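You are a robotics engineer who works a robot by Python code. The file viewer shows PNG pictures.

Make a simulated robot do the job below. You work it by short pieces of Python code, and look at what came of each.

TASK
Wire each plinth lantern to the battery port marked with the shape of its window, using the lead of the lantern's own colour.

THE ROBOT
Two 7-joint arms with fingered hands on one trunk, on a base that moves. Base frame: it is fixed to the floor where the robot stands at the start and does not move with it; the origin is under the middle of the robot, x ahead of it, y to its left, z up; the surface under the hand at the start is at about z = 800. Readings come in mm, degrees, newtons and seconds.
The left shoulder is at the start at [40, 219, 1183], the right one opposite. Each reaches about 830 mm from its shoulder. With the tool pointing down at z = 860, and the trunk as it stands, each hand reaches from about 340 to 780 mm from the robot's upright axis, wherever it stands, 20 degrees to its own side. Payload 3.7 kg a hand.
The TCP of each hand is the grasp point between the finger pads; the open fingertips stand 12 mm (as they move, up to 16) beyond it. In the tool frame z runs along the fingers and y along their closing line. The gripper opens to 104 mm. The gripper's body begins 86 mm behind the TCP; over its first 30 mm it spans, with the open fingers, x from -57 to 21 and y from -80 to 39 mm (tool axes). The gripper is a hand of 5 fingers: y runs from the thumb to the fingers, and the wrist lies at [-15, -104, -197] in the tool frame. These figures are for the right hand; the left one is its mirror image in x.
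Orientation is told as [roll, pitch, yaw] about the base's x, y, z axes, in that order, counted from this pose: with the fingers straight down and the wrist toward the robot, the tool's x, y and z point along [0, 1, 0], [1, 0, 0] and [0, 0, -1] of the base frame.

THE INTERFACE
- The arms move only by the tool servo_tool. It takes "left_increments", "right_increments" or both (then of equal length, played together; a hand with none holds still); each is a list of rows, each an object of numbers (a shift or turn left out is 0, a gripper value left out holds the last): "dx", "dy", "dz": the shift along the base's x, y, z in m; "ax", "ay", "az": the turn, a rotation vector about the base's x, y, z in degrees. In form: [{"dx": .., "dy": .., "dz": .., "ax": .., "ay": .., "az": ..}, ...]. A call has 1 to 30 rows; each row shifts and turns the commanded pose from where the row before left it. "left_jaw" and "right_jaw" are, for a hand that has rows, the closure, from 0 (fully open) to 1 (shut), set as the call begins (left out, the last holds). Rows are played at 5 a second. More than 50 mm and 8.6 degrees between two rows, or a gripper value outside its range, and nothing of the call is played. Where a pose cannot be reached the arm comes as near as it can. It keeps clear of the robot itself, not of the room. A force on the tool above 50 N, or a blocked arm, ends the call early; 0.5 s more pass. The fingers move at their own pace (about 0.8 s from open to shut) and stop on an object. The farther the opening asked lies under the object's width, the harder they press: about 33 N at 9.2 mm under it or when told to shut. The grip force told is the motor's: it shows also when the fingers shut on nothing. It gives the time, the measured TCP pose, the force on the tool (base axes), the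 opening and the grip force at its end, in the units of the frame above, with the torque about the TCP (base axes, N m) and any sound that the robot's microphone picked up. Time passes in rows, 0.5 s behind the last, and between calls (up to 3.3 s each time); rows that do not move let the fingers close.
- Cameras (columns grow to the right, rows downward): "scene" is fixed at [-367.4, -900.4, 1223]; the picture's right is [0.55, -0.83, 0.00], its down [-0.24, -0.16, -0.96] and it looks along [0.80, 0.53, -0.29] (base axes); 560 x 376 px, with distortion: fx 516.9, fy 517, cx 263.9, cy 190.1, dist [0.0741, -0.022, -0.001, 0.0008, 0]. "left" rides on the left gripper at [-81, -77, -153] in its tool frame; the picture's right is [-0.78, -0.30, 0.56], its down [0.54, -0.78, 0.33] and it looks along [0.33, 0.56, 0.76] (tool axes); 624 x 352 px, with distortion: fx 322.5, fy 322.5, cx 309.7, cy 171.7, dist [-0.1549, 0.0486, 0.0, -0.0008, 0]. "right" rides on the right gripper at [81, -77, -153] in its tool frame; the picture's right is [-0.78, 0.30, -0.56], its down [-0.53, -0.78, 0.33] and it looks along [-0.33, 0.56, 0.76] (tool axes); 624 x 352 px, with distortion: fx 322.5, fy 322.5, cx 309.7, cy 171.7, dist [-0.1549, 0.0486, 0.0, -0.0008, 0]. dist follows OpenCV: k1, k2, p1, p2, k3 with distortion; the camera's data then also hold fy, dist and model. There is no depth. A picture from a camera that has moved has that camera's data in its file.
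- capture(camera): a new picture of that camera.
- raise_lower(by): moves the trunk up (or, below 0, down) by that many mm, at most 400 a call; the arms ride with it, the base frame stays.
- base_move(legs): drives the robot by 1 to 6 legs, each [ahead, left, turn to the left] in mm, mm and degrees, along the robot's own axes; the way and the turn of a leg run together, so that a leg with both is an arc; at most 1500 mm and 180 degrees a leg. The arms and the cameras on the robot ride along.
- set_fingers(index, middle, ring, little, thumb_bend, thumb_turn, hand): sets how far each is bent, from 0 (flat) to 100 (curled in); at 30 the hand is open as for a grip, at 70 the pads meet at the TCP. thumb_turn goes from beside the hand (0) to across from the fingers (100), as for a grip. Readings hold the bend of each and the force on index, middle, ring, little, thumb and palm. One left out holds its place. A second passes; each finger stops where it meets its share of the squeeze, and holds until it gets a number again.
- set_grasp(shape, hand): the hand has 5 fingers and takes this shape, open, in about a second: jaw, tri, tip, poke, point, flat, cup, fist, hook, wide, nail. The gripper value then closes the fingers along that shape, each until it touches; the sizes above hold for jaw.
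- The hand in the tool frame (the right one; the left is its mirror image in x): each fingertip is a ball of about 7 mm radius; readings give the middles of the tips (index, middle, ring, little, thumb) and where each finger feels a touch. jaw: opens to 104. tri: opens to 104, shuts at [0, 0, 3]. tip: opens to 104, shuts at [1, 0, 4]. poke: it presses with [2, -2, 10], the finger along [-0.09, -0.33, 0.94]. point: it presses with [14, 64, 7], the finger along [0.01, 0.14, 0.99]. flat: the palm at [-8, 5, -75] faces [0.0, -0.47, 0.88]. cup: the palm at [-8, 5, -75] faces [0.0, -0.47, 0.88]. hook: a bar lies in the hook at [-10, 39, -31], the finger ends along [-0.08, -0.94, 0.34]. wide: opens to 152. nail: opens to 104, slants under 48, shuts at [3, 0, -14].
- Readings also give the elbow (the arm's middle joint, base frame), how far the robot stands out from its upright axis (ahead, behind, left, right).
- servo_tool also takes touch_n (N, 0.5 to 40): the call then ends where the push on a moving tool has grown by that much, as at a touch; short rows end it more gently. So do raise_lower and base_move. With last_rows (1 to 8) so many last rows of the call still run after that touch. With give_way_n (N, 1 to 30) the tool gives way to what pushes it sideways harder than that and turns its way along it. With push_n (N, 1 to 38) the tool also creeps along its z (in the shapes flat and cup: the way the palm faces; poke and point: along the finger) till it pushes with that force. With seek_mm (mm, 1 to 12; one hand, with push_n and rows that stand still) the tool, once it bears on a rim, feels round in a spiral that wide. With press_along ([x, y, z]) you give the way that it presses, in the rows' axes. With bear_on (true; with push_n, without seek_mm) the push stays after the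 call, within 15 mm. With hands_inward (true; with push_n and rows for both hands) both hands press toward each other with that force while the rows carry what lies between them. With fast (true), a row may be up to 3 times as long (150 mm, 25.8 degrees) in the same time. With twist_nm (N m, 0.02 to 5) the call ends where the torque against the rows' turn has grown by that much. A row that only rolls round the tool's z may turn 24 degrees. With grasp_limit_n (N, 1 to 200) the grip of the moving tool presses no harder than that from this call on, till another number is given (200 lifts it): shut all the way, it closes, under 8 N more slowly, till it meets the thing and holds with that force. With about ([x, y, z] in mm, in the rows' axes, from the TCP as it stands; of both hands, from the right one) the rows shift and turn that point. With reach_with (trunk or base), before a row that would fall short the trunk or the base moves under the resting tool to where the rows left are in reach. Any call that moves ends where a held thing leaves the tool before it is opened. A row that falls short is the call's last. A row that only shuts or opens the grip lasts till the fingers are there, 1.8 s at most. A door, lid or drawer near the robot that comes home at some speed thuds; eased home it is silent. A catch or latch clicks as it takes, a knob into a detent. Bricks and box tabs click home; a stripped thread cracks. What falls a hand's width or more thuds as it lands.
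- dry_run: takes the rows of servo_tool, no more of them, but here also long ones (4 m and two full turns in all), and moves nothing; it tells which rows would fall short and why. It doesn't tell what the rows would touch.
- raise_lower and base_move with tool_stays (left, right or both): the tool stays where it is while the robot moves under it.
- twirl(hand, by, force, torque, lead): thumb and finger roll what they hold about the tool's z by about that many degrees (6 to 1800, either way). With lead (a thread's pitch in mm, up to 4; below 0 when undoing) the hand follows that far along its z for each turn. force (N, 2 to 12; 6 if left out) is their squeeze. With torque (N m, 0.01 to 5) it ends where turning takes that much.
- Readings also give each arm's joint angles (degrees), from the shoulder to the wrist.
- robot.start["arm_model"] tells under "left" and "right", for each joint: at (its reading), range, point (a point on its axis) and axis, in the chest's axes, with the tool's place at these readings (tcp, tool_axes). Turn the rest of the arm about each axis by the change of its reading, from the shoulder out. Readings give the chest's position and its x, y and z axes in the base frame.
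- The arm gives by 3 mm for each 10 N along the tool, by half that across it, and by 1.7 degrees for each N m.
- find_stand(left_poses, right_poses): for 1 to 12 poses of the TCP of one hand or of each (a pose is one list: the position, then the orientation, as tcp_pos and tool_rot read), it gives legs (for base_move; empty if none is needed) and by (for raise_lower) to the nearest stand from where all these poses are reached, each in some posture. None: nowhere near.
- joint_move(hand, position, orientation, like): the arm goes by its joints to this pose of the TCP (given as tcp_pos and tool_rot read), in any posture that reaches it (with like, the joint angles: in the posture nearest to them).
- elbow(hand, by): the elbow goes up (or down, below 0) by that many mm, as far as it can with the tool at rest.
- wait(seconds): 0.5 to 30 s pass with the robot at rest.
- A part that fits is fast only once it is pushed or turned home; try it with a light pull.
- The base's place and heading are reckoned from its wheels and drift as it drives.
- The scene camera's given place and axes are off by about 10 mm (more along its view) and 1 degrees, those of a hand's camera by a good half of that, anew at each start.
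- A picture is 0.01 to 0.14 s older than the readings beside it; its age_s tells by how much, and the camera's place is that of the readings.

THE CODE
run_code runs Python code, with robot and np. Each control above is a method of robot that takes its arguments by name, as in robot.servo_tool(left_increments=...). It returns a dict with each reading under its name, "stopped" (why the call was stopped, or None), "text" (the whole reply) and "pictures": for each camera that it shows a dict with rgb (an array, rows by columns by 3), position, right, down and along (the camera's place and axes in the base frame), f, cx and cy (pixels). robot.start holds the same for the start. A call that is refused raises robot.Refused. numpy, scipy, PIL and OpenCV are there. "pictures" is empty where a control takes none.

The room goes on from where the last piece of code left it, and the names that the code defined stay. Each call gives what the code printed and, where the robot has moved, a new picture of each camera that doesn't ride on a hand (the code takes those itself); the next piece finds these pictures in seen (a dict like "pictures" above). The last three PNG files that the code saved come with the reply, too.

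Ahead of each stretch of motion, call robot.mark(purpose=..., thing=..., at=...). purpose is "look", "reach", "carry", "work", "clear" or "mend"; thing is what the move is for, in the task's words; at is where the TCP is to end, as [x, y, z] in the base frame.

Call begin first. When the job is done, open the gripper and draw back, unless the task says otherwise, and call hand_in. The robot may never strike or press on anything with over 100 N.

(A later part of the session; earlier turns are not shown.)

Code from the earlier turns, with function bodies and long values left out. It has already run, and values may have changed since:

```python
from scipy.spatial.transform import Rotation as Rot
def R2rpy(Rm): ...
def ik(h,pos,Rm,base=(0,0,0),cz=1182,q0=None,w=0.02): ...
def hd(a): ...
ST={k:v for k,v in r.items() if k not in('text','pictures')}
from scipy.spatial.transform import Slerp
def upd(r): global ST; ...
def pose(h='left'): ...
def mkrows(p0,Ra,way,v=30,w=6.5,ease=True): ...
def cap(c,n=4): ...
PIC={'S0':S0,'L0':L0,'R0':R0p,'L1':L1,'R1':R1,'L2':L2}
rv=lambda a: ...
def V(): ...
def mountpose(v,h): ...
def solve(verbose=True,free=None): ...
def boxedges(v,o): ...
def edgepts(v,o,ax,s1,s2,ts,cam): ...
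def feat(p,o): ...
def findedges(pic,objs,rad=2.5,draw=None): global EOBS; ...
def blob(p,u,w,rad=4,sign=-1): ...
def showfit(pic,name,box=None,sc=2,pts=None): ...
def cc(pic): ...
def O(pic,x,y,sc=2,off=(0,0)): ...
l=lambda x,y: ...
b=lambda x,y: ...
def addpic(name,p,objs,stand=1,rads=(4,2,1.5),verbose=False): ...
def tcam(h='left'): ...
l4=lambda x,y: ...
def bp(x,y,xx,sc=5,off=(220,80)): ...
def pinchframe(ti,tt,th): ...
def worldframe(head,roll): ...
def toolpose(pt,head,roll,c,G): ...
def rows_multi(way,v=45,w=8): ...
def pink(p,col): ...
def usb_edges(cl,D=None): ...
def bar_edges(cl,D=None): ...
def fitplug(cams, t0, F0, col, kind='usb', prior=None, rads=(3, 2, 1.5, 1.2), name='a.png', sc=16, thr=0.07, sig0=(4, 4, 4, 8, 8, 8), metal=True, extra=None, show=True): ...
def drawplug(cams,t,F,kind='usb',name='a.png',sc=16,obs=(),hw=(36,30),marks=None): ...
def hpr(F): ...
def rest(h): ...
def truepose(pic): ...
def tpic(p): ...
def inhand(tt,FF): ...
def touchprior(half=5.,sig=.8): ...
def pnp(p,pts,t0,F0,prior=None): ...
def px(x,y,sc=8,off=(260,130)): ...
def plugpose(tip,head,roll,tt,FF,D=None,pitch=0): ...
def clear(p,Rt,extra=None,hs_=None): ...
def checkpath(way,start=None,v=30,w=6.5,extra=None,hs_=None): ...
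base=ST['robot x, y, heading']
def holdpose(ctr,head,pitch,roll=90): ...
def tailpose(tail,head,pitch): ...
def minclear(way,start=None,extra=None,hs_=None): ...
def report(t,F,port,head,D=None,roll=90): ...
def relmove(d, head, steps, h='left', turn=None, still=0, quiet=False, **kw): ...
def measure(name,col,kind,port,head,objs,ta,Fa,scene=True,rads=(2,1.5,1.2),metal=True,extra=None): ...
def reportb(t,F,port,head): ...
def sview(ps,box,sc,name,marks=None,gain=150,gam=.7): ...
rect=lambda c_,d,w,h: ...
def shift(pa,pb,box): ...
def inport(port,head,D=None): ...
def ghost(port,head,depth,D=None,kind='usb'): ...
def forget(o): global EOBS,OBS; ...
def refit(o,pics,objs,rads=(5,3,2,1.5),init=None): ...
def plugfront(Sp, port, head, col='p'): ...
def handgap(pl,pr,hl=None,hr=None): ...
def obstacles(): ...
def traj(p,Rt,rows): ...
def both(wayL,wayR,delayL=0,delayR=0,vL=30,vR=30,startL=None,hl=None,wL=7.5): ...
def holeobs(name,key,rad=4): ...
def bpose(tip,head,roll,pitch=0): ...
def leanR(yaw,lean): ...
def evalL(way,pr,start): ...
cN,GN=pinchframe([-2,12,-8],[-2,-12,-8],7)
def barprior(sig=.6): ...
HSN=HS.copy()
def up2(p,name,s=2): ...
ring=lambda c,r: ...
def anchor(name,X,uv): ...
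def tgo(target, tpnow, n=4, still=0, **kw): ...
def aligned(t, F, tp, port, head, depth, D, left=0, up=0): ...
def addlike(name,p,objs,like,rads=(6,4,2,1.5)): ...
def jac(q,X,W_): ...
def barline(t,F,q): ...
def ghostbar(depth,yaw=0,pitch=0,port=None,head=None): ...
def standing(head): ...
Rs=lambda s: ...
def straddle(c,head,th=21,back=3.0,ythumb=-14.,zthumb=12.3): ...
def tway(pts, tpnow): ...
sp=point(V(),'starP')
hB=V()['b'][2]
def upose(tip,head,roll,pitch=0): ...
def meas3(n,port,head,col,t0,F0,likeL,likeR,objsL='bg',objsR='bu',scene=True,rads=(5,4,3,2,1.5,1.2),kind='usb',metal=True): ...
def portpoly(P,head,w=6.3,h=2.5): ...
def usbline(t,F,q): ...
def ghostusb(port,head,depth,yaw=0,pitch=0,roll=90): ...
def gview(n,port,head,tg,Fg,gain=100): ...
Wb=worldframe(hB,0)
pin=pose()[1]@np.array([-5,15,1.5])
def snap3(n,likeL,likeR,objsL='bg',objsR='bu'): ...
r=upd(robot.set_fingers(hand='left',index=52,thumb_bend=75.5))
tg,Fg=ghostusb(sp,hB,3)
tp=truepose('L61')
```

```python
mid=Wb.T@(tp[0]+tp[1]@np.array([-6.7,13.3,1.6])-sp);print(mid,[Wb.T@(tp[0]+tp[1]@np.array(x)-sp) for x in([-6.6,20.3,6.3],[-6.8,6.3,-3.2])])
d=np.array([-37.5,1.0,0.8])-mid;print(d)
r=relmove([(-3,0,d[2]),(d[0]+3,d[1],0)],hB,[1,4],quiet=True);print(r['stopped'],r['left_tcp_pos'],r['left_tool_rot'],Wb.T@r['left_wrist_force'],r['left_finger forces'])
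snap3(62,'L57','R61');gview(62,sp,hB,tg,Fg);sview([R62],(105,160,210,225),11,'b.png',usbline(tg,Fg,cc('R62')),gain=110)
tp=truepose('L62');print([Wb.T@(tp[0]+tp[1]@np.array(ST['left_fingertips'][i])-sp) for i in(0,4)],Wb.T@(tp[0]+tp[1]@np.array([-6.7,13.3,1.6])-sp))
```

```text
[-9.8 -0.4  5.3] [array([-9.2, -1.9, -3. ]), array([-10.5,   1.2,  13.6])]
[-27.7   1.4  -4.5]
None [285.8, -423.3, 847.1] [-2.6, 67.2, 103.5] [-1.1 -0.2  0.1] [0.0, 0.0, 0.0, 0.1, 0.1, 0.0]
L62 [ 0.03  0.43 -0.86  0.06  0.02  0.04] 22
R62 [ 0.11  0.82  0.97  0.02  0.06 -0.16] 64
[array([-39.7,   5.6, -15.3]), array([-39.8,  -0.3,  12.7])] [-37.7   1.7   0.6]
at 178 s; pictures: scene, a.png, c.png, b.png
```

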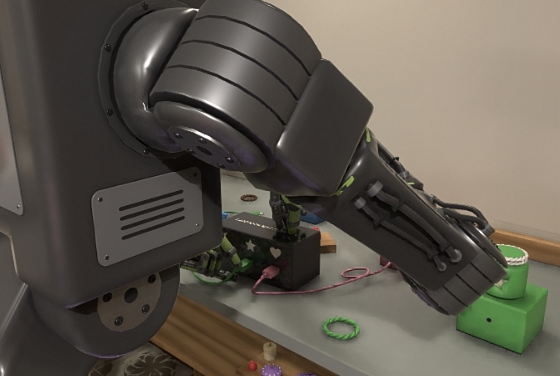

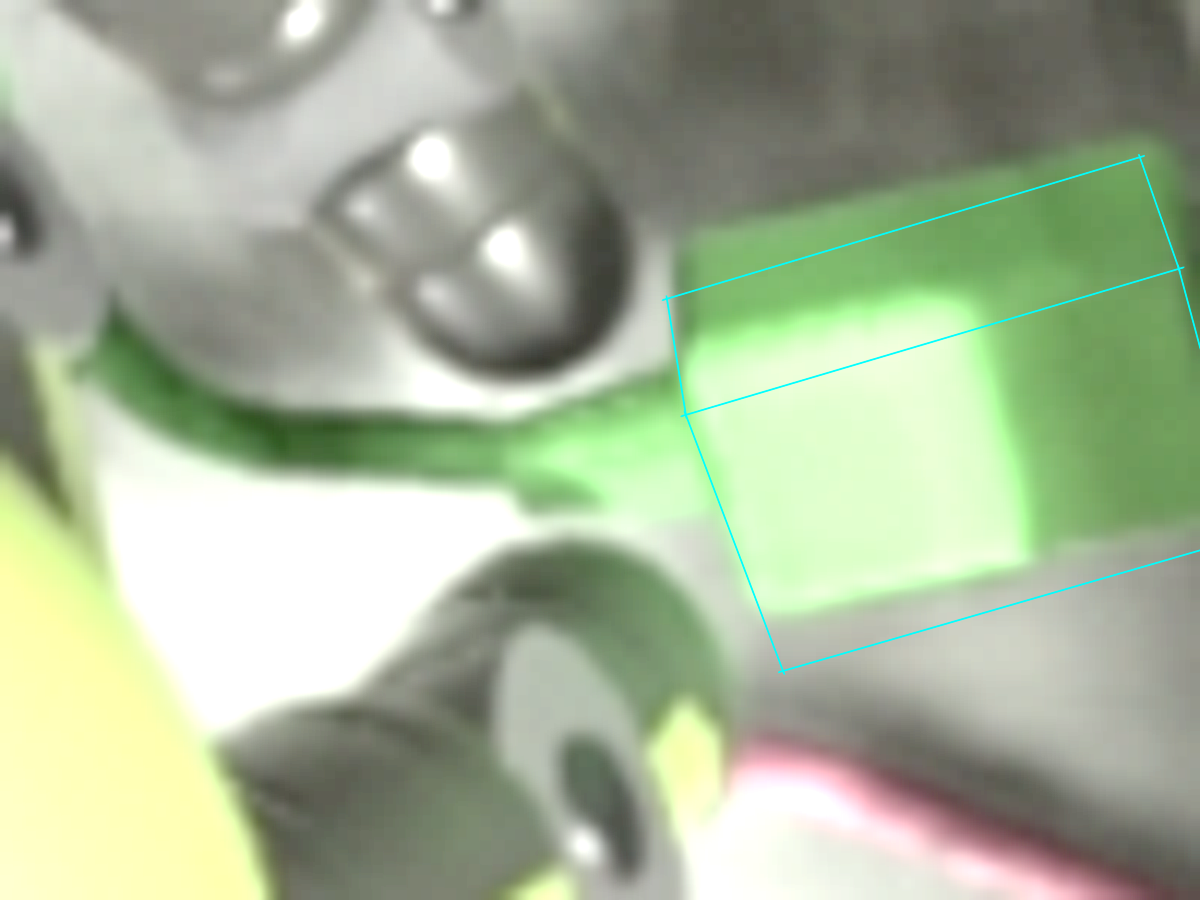

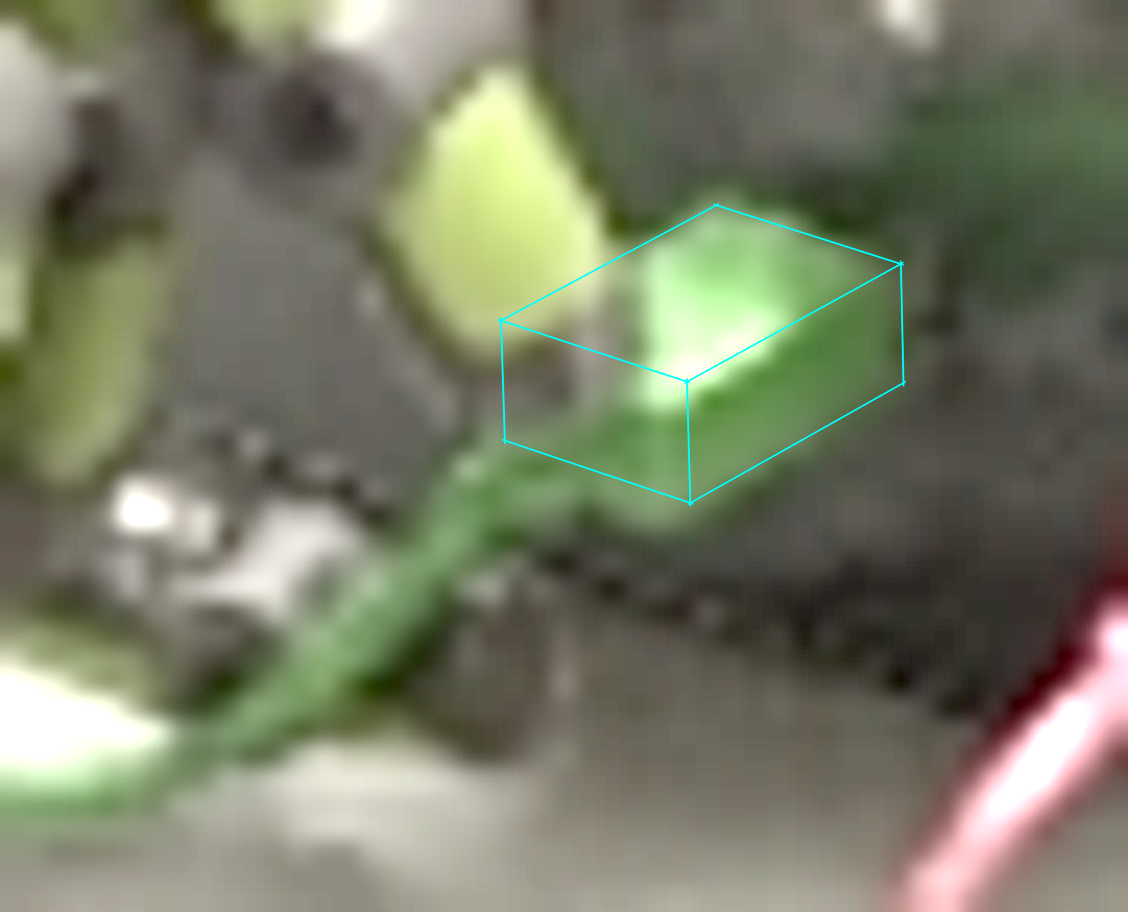

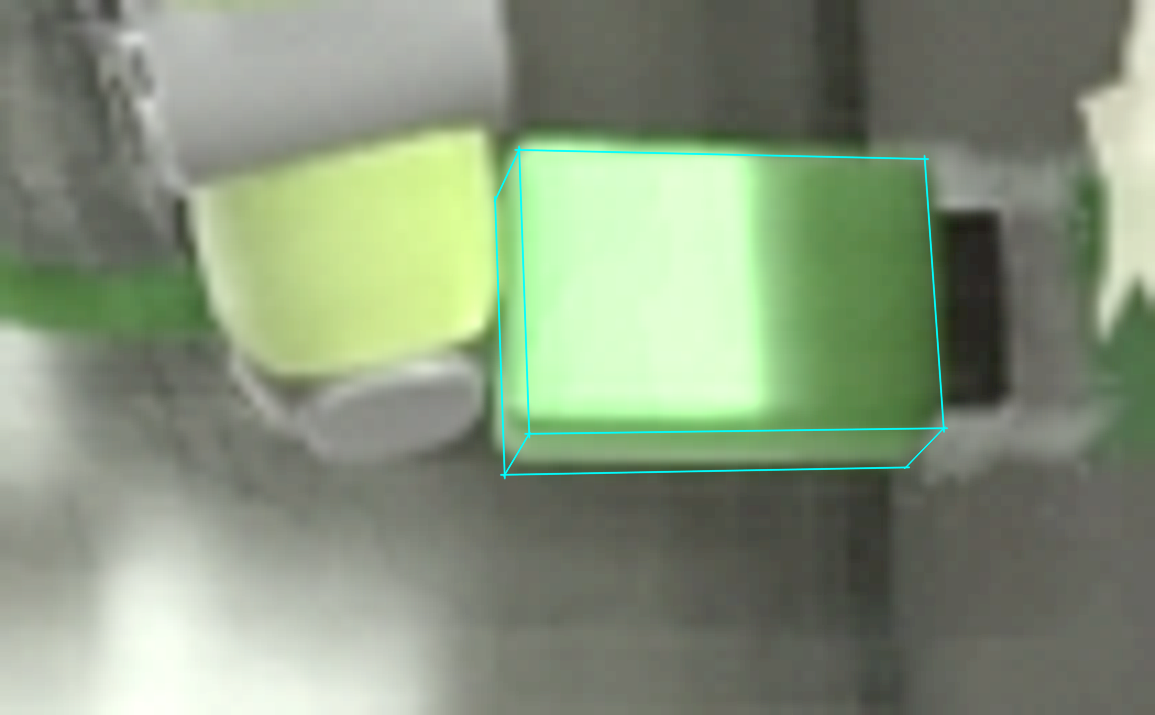

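```python
r=upd(robot.set_fingers(hand='left',index=72,thumb_bend=78));print(r['stopped'],r['left_tcp_pos'],Wb.T@r['left_wrist_force'],r['left_bend'],r['left_finger forces'],r['left_fingertips'],r.get('left_touch'))
snap3(63,'L62','R62');gview(63,sp,hB,tg,Fg);sview([R63],(105,160,210,225),11,'b.png',usbline(tg,Fg,cc('R63')),gain=110)
tp=truepose('L63');print([Wb.T@(tp[0]+tp[1]@np.array(ST['left_fingertips'][i])-sp) for i in(0,4)])
```

```text
None [284.9, -423.1, 844.9] [-2.3  0.7 -0.2] [58.0, 95.0, 96.0, 97.0, 76.0, 100.0] [7.4, 0.0, 0.0, 0.1, 6.3, 0.0] [[-8.0, 19.3, 6.5], [9.8, -11.6, -48.5], [25.1, -13.1, -55.6], [34.2, -12.2, -63.3], [-4.6, 6.2, -3.2]] [[-9.5, 15.8, 3.9], None, None, None, [-5.3, 11.7, -0.1]]
L63 [ 0.68  0.48 -0.36  0.02 -0.05  0.06] 22
R63 [ 0.28  0.08  1.75 -0.   -0.05 -0.19] 64
[array([-35.9,  -0.3,  -6.9]), array([-40.7,   2. ,   8.8])]
at 179 s; pictures: scene, a.png, c.png, b.png
```

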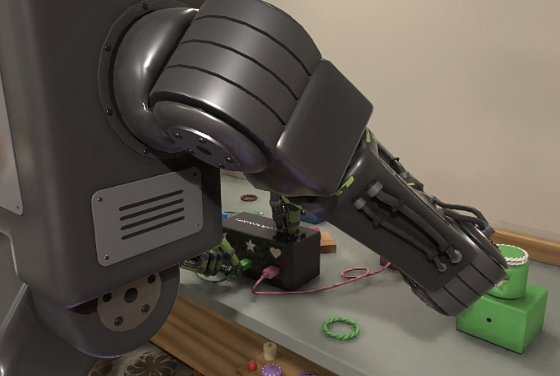

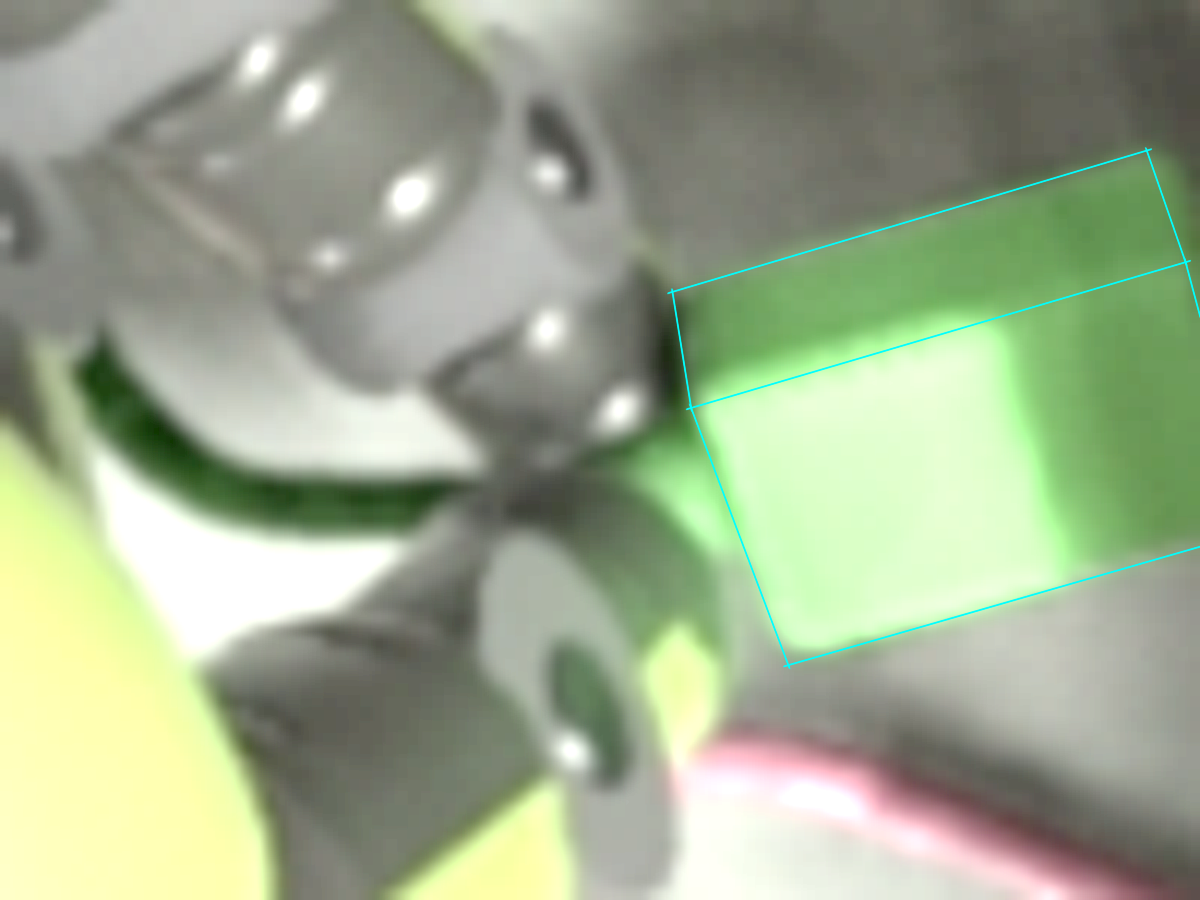

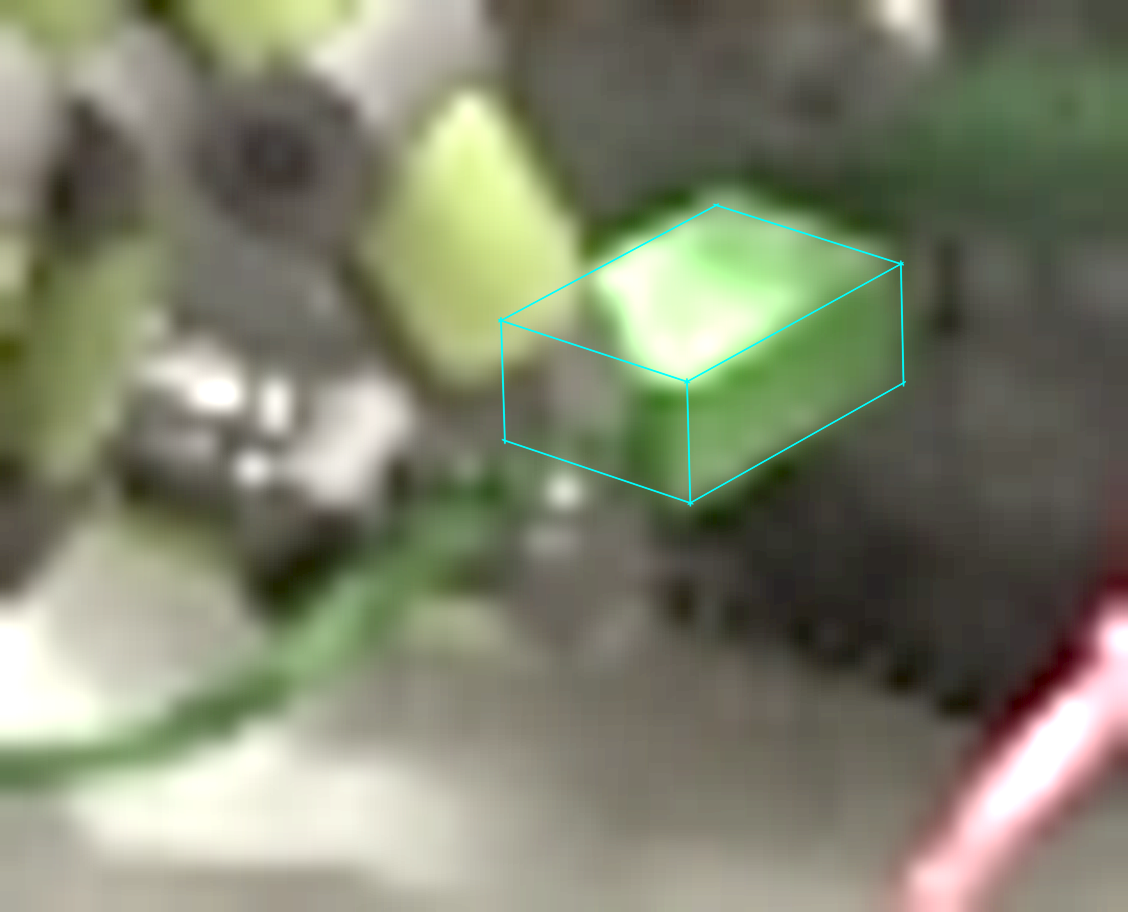

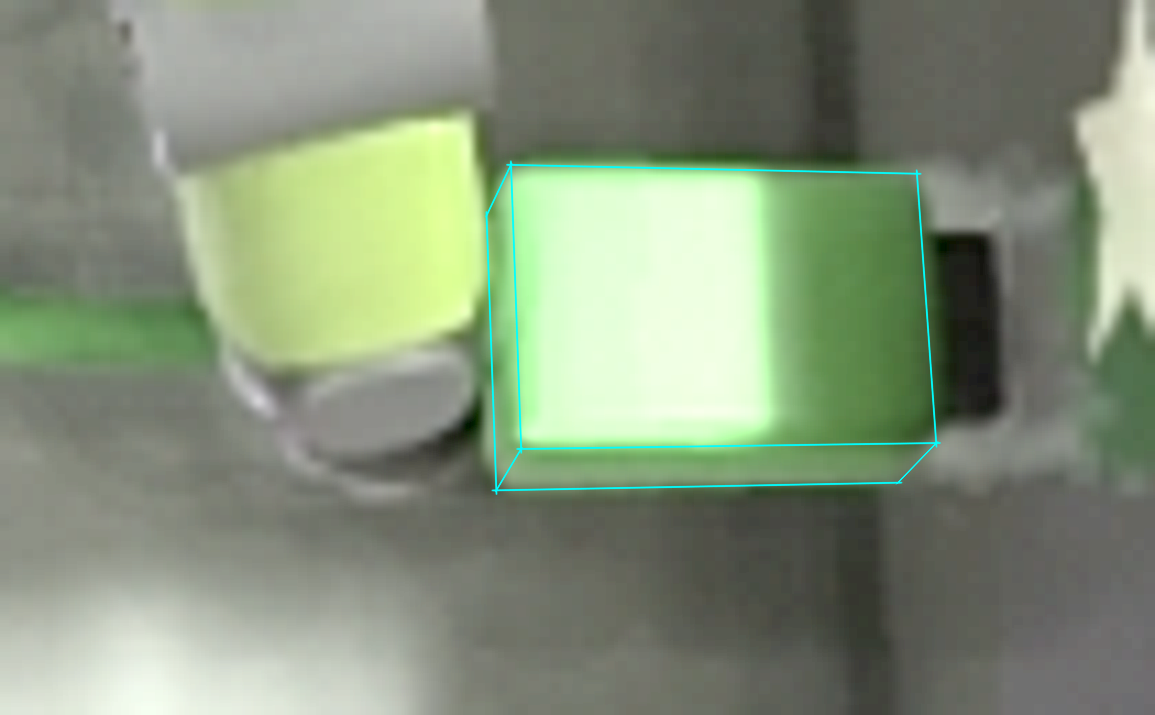

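```python
robot.mark(purpose='work',thing='green lead, flat plug into the star port',at=[294,-424,845])
r=relmove([(15,0,.8)],hB,[10],touch_n=15,quiet=True);print(r['stopped'],r['left_tcp_pos'],Wb.T@r['left_wrist_force'],r['left_finger forces'],r.get('heard'),r['left_fingertips'])
snap3(64,'L63','R63');tg,Fg=ghostusb(sp,hB,7);gview(64,sp,hB,tg,Fg);sview([R64],(105,160,210,225),11,'b.png',usbline(tg,Fg,cc('R64')),gain=110)
```

```text
None [300.5, -422.8, 848.3] [-4.2 -0.6 -1.2] [6.1, 0.0, 0.1, 0.1, 5.9, 0.0] None [[-8.2, 17.2, 6.1], [9.8, -11.6, -48.5], [25.1, -13.1, -55.6], [34.2, -12.2, -63.3], [-13.1, 0.3, 1.2]]
L64 [0.31 0.75 0.98 0.11 0.   0.19] 47
R64 [-0.62 -0.02  0.93  0.03  0.03 -0.15] 63
at 181 s; pictures: scene, a.png, c.png, b.png
```

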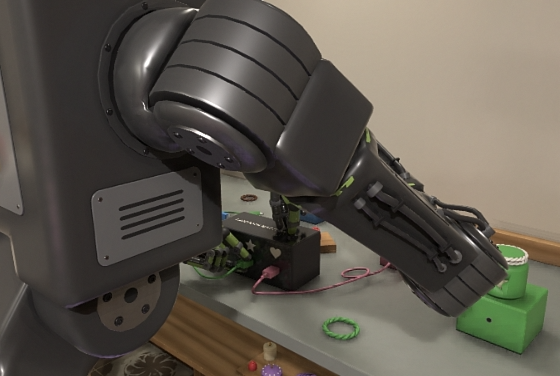

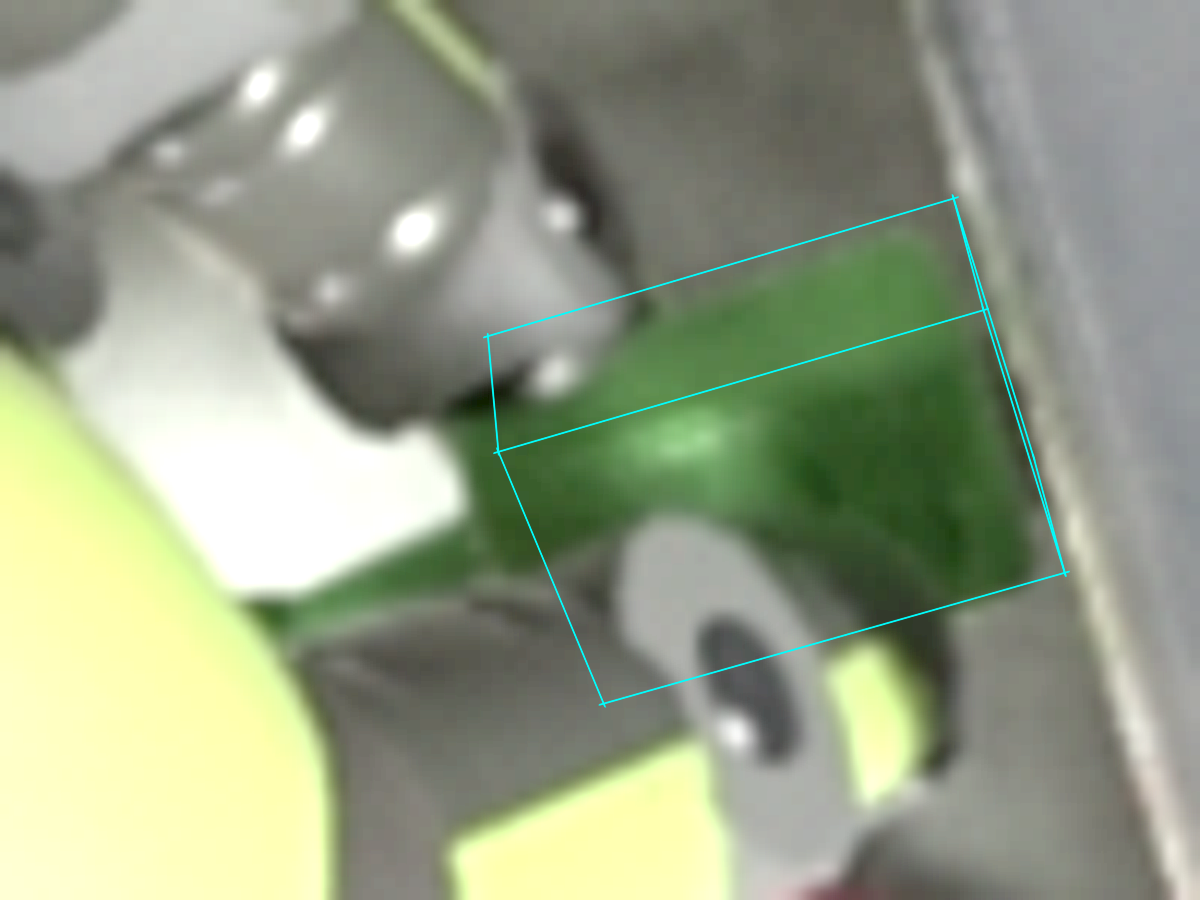

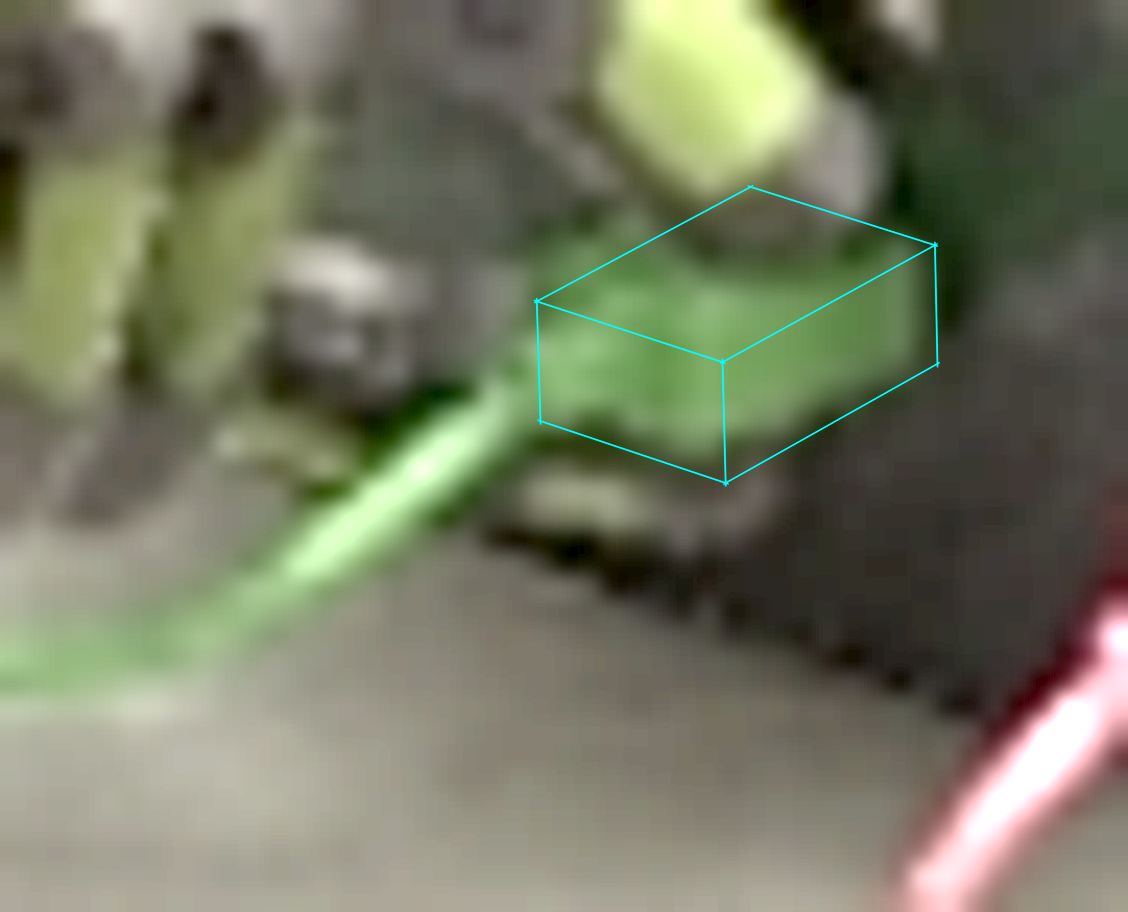

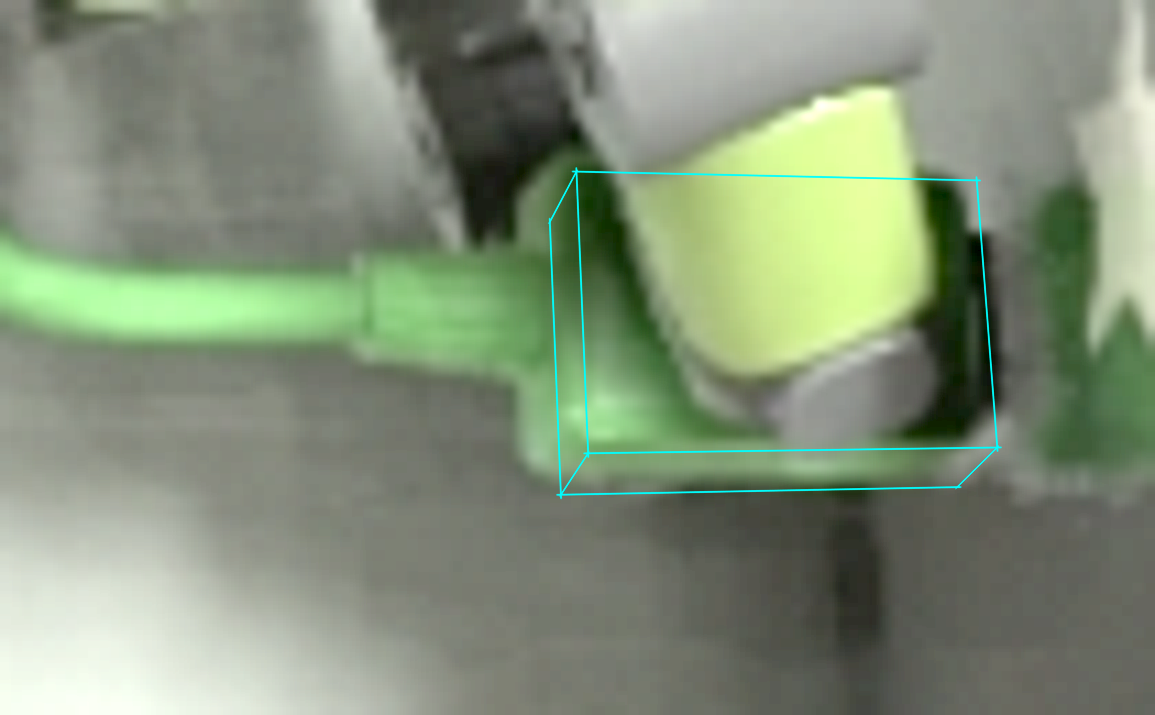

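```python
print(cN,GN.round(2));print(HSN.round().tolist())
for nm in ['L34','L35','L38']:
    s=PIC[nm]['st'];print(nm,s['left_opening'],s['left_fingertips'][0],s['left_fingertips'][4],s['left_bend'])
for roll in(45,50,55):
  for th in (7,15):
    c_,G_=pinchframe([-3.5,8,-14],[-2.8,-12,-14.6],th);P=toolpose(sp+Wb@[-38,0,0],hB,roll,c_,G_);P2=toolpose(sp+Wb@[-31,0,0],hB,roll,c_,G_)
    q,e,pts=ik('left',*P,base,1185,q0=ST['left_joint angles'])
    sh=np.array(ST['chest position'])+np.array(ST['chest axes']).T@[38,221,0]
    print(roll,th,P[0],R2rpy(P[1]),[(round(a),b,c) for a,b,c in clear(*P2,hs_=HSN)[:2]],handgap(P2,pose('right'),HSN),q.round(),round(e,1),round(np.linalg.norm(P[0]+P[1]@[15,-104,-197]-sh)))
```

```text
[-2.  0. -8.] [[-1.   0.  -0.1]
 [ 0.   1.   0. ]
 [ 0.1  0.  -1. ]]
[[-4.0, 10.0, -14.0, 7.0], [-5.0, 25.0, -22.0, 9.0], [-8.0, 38.0, -44.0, 10.0], [-11.0, 22.0, -75.0, 13.0], [-2.0, -14.0, -15.0, 8.0], [-4.0, -35.0, -22.0, 11.0], [-5.0, -38.0, -52.0, 13.0], [-6.0, -34.0, -75.0, 18.0], [10.0, 22.0, -35.0, 10.0], [10.0, 4.0, -30.0, 9.0], [27.0, 20.0, -38.0, 10.0], [27.0, 2.0, -35.0, 9.0], [43.0, 15.0, -48.0, 9.0], [43.0, 0.0, -45.0, 9.0], [10.0, 22.0, -75.0, 13.0], [27.0, 20.0, -78.0, 13.0], [45.0, 15.0, -82.0, 13.0], [-2.0, 5.0, -100.0, 22.0], [35.0, 5.0, -100.0, 22.0], [0.0, -35.0, -115.0, 25.0], [35.0, -35.0, -115.0, 25.0], [15.0, -65.0, -145.0, 40.0], [15.0, -104.0, -197.0, 55.0], [-81.0, -77.0, -153.0, 32.0], [-50.0, -75.0, -155.0, 25.0]]
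L34 92.6 [0.6, 57.7, 1.8] [0.5, -59.3, 1.8] [31.0, 93.0, 95.0, 96.0, 33.0, 97.0]
L35 25.4 [-3.4, 17.6, -14.2] [-2.4, -21.7, -14.9] [72.0, 93.0, 95.0, 96.0, 50.0, 100.0]
L38 7.5 [-3.6, 9.6, -13.5] [-2.4, -14.2, -15.1] [75.0, 100.0, 100.0, 100.0, 50.0, 100.0]
45 7 [ 289.6 -426.3  819.7] [-4.9 43.5 88. ] [(12, 'table', 1), (18, 'b', 3)] (27, 23, 3) [  17.   28.  -39.  125.   37. -109.  155.] 0.0 319
45 15 [ 291.6 -426.5  819.6] [-12.7  43.8  88.3] [(11, 'table', 1), (20, 'b', 5)] (28, 22, 23) [  14.   28.  -40.  129.   27. -107.  159.] 0.0 303
50 7 [ 289.5 -427.3  820.5] [-4.5 48.5 88.3] [(9, 'table', 1), (18, 'b', 3)] (39, 23, 3) [  15.   30.  -36.  126.   40. -104.  153.] 0.0 316
50 15 [ 291.5 -427.6  820.4] [-12.2  48.8  88.6] [(9, 'table', 1), (20, 'b', 5)] (45, 22, 23) [  11.   29.  -37.  129.   31. -101.  158.] 0.0 300
55 7 [ 289.4 -428.3  821.3] [-4.  53.5 88.7] [(7, 'table', 1), (18, 'b', 7)] (51, 23, 3) [ 12.  32. -33. 126.  43. -98. 151.] 0.0 316
55 15 [ 291.4 -428.5  821.3] [-11.7  53.8  89. ] [(7, 'table', 1), (20, 'b', 5)] (62, 22, 23) [  8.  31. -33. 129.  34. -96. 156.] 0.0 299
at 181 s; pictures: none, as the robot has not moved
```

```python
robot.mark(purpose='mend',thing='green lead, flat plug (nail pinch on its sleeve)',at=[291,-427,822])
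r=relmove([(-2.5,0,-1)],hB,[2],quiet=True)
r=upd(robot.set_fingers(hand='left',index=52,thumb_bend=74.5,thumb_turn=99.5));print(r['stopped'],r['left_tcp_pos'],Wb.T@r['left_wrist_force'],r['left_bend'],r['left_finger forces'],r['left_fingertips'])
r=relmove([(-3,0,-1.5),(-11,2,0)],hB,[1,2],quiet=True);print(r['stopped'],r['left_tcp_pos'],Wb.T@r['left_wrist_force'],r['left_finger forces'])
snap3(65,'L63','R63');gview(65,sp,hB,tg,Fg);sview([R65],(105,160,210,225),11,'b.png',usbline(tg,Fg,cc('R65')),gain=110)
tp=truepose('L65');print([Wb.T@(tp[0]+tp[1]@np.array(ST['left_fingertips'][i])-sp) for i in(0,4)],tp[1].T@(sp+Wb@[-38,0,0]-tp[0]))
```

```text
None [296.8, -422.9, 847.1] [ 0.   0.6 -0.4] [52.0, 95.0, 96.0, 97.0, 77.0, 100.0] [0.0, 0.1, 0.0, 0.0, 0.0, 0.1] [[-6.2, 28.9, 4.4], [9.8, -11.6, -48.5], [25.1, -13.1, -55.6], [34.2, -12.2, -63.3], [-0.7, -1.1, -0.5]]
None [283.6, -418.6, 845.2] [ 0.7 -0.5 -0.2] [0.0, 0.0, 0.0, 0.0, 0.0, 0.0]
L65 [ 0.26  0.34 -0.49  0.01 -0.02  0.06] 22
R65 [-0.62  0.    0.85  0.01  0.01 -0.15] 63
[array([-41.4,   7.8, -17.3]), array([-43. ,  -2.7,  13.3])] [-6.5 10.5  4.8]
at 184 s; pictures: scene, a.png, c.png, b.png
```

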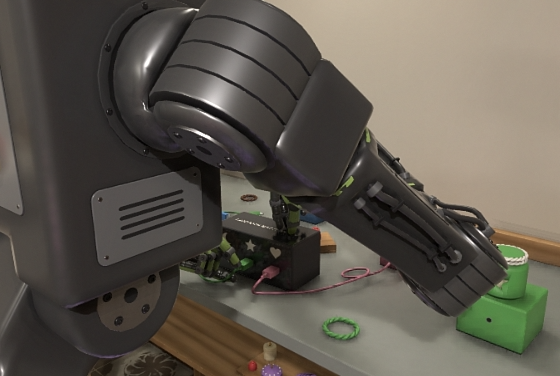

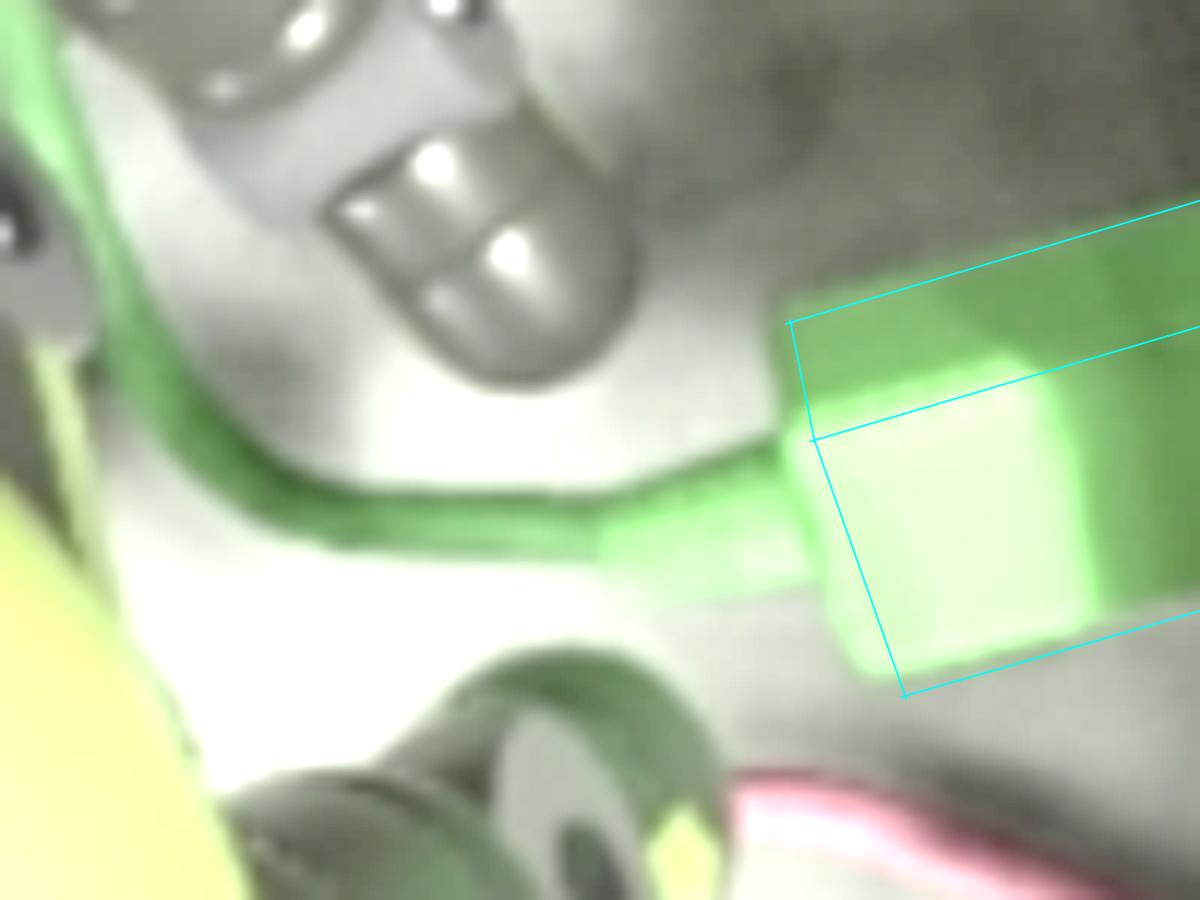

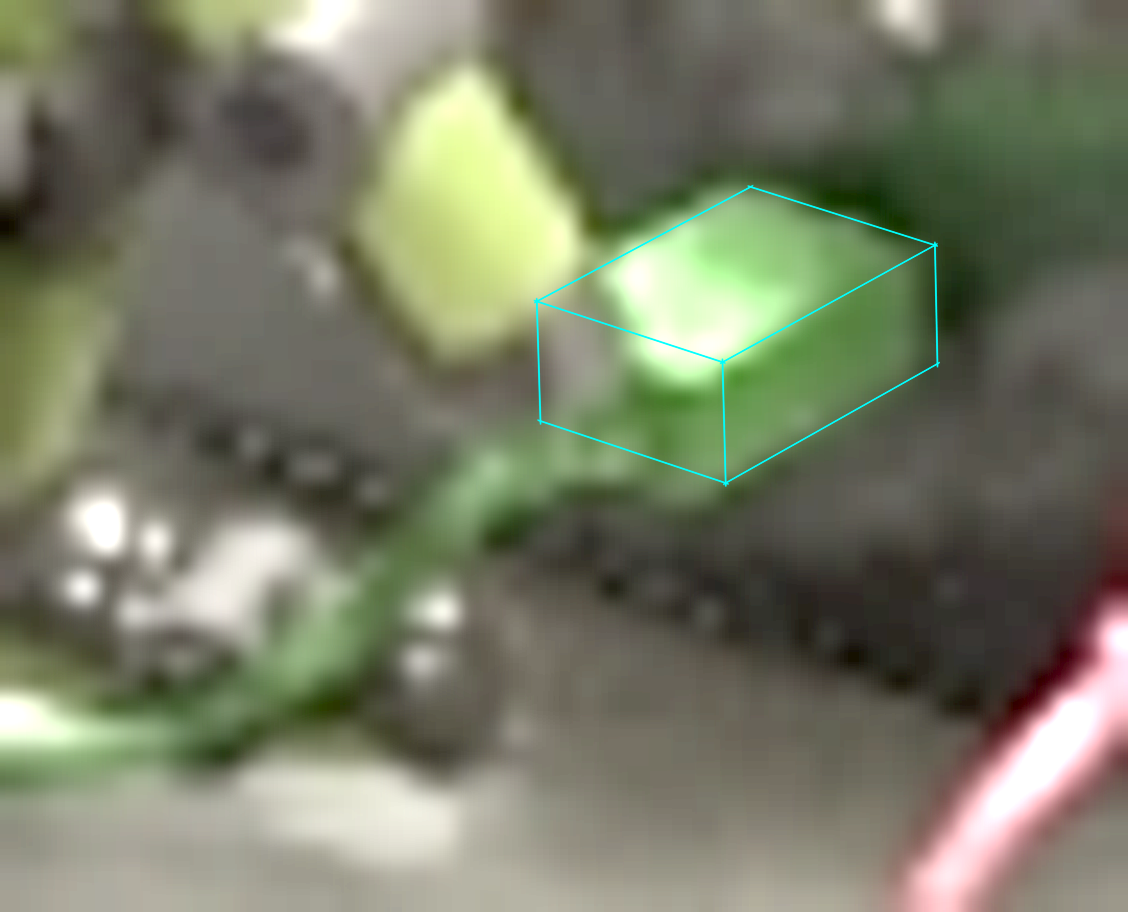

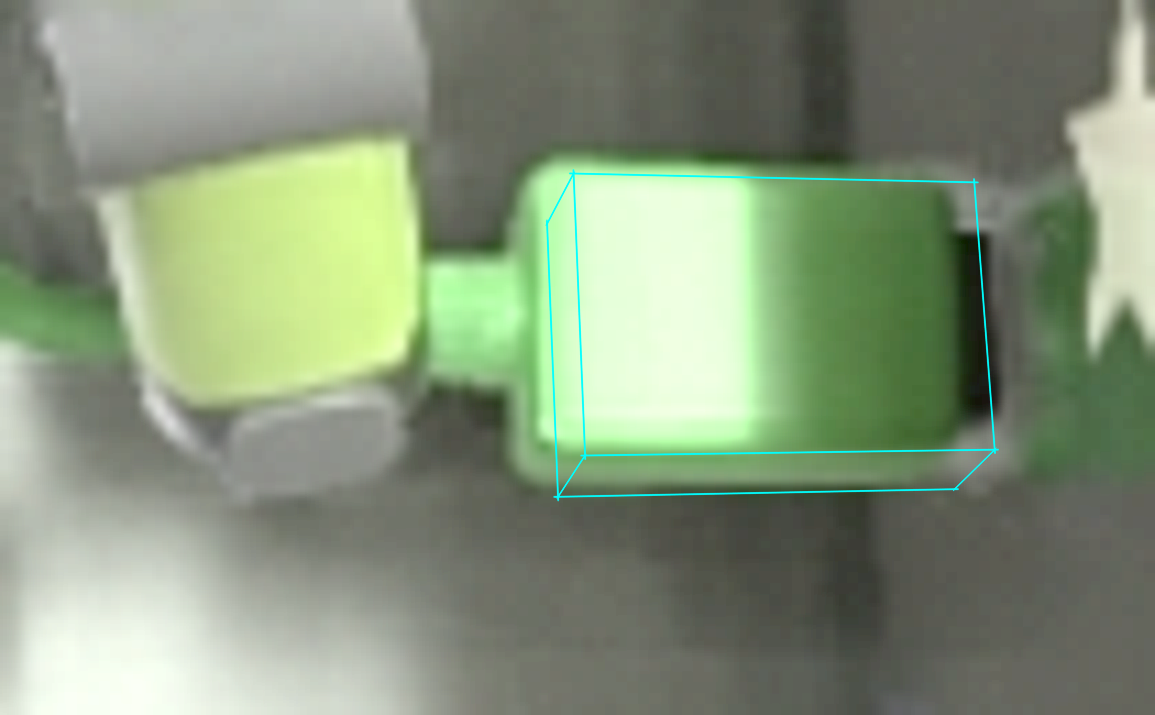

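```python
cS,GS=pinchframe([-3.5,8,-14],[-2.8,-12,-14.6],12);Sv=sp+Wb@[-38.5,1,-1]
Pn=toolpose(Sv,hB,50,cS,GS);sl=Slerp([0,1],Rot.from_matrix([tp[1],Pn[1]]))
pts=[(Sv-sl(s).as_matrix()@np.array(x,float),sl(s).as_matrix()) for s,x in((.35,[-5,3,4]),(.8,[-3.5,-2,-3]))]+[Pn]
way=tway(pts,tp);minclear(way,hs_=HSN);print(evalL(way,pose('right'),pose()))
rows=[dict(dx=0.)]*3+mkrows(*pose(),way,6,4)[0];txt=robot.dry_run(left_increments=rows)['text'];print(len(rows),txt[:100])
if txt.startswith('every'):
    r=upd(robot.servo_tool(left_increments=rows,left_jaw=.84,touch_n=4));print(r['stopped'],pose()[0]-way[-1][0],Wb.T@r['left_wrist_force'],r['left_shape'],r['left_opening'],r['left_finger forces'],r['left_fingertips'])
    snap3(66,'L65','R65');gview(66,sp,hB,tg,Fg);sview([R66],(95,150,210,235),10,'b.png',usbline(tg,Fg,cc('R66')),gain=110)
    tp=truepose('L66');print([Wb.T@(tp[0]+tp[1]@np.array(ST['left_fingertips'][i])-sp) for i in(0,4)],tp[1].T@(Sv-tp[0]))
```

```text
clearance {'table': (np.float64(10.7), 1, 0.89), 'b': (np.float64(28.6), 5, 0.89)} wrist 281 303
(48, {'table': 11, 'b': 29})
11 every row is in reach
left fingertips at the last pose, as now bent (base frame): [[296.0, -409.0, 7
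None [-1.1 -1.  -1.2] [-0.7 -0.1  0.2] nail 16.8 [0.0, 0.1, 0.0, 0.0, 0.0, 0.0] [[-2.6, 14.1, -14.3], [9.0, -3.8, -47.3], [25.2, -7.1, -55.1], [37.3, -7.9, -61.6], [-3.1, -15.4, -15.2]]
L66 [-0.01 -0.28 -0.01 -0.05 -0.01  0.06] 17
R66 [-0.68  0.02  0.85  0.02  0.   -0.16] 63
[array([-40.4,  12. , -12.5]), array([-38.9,  -6.6,  10.3])] [ -3.7  -1.9 -13.4]
at 188 s; pictures: scene, a.png, c.png, b.png
```

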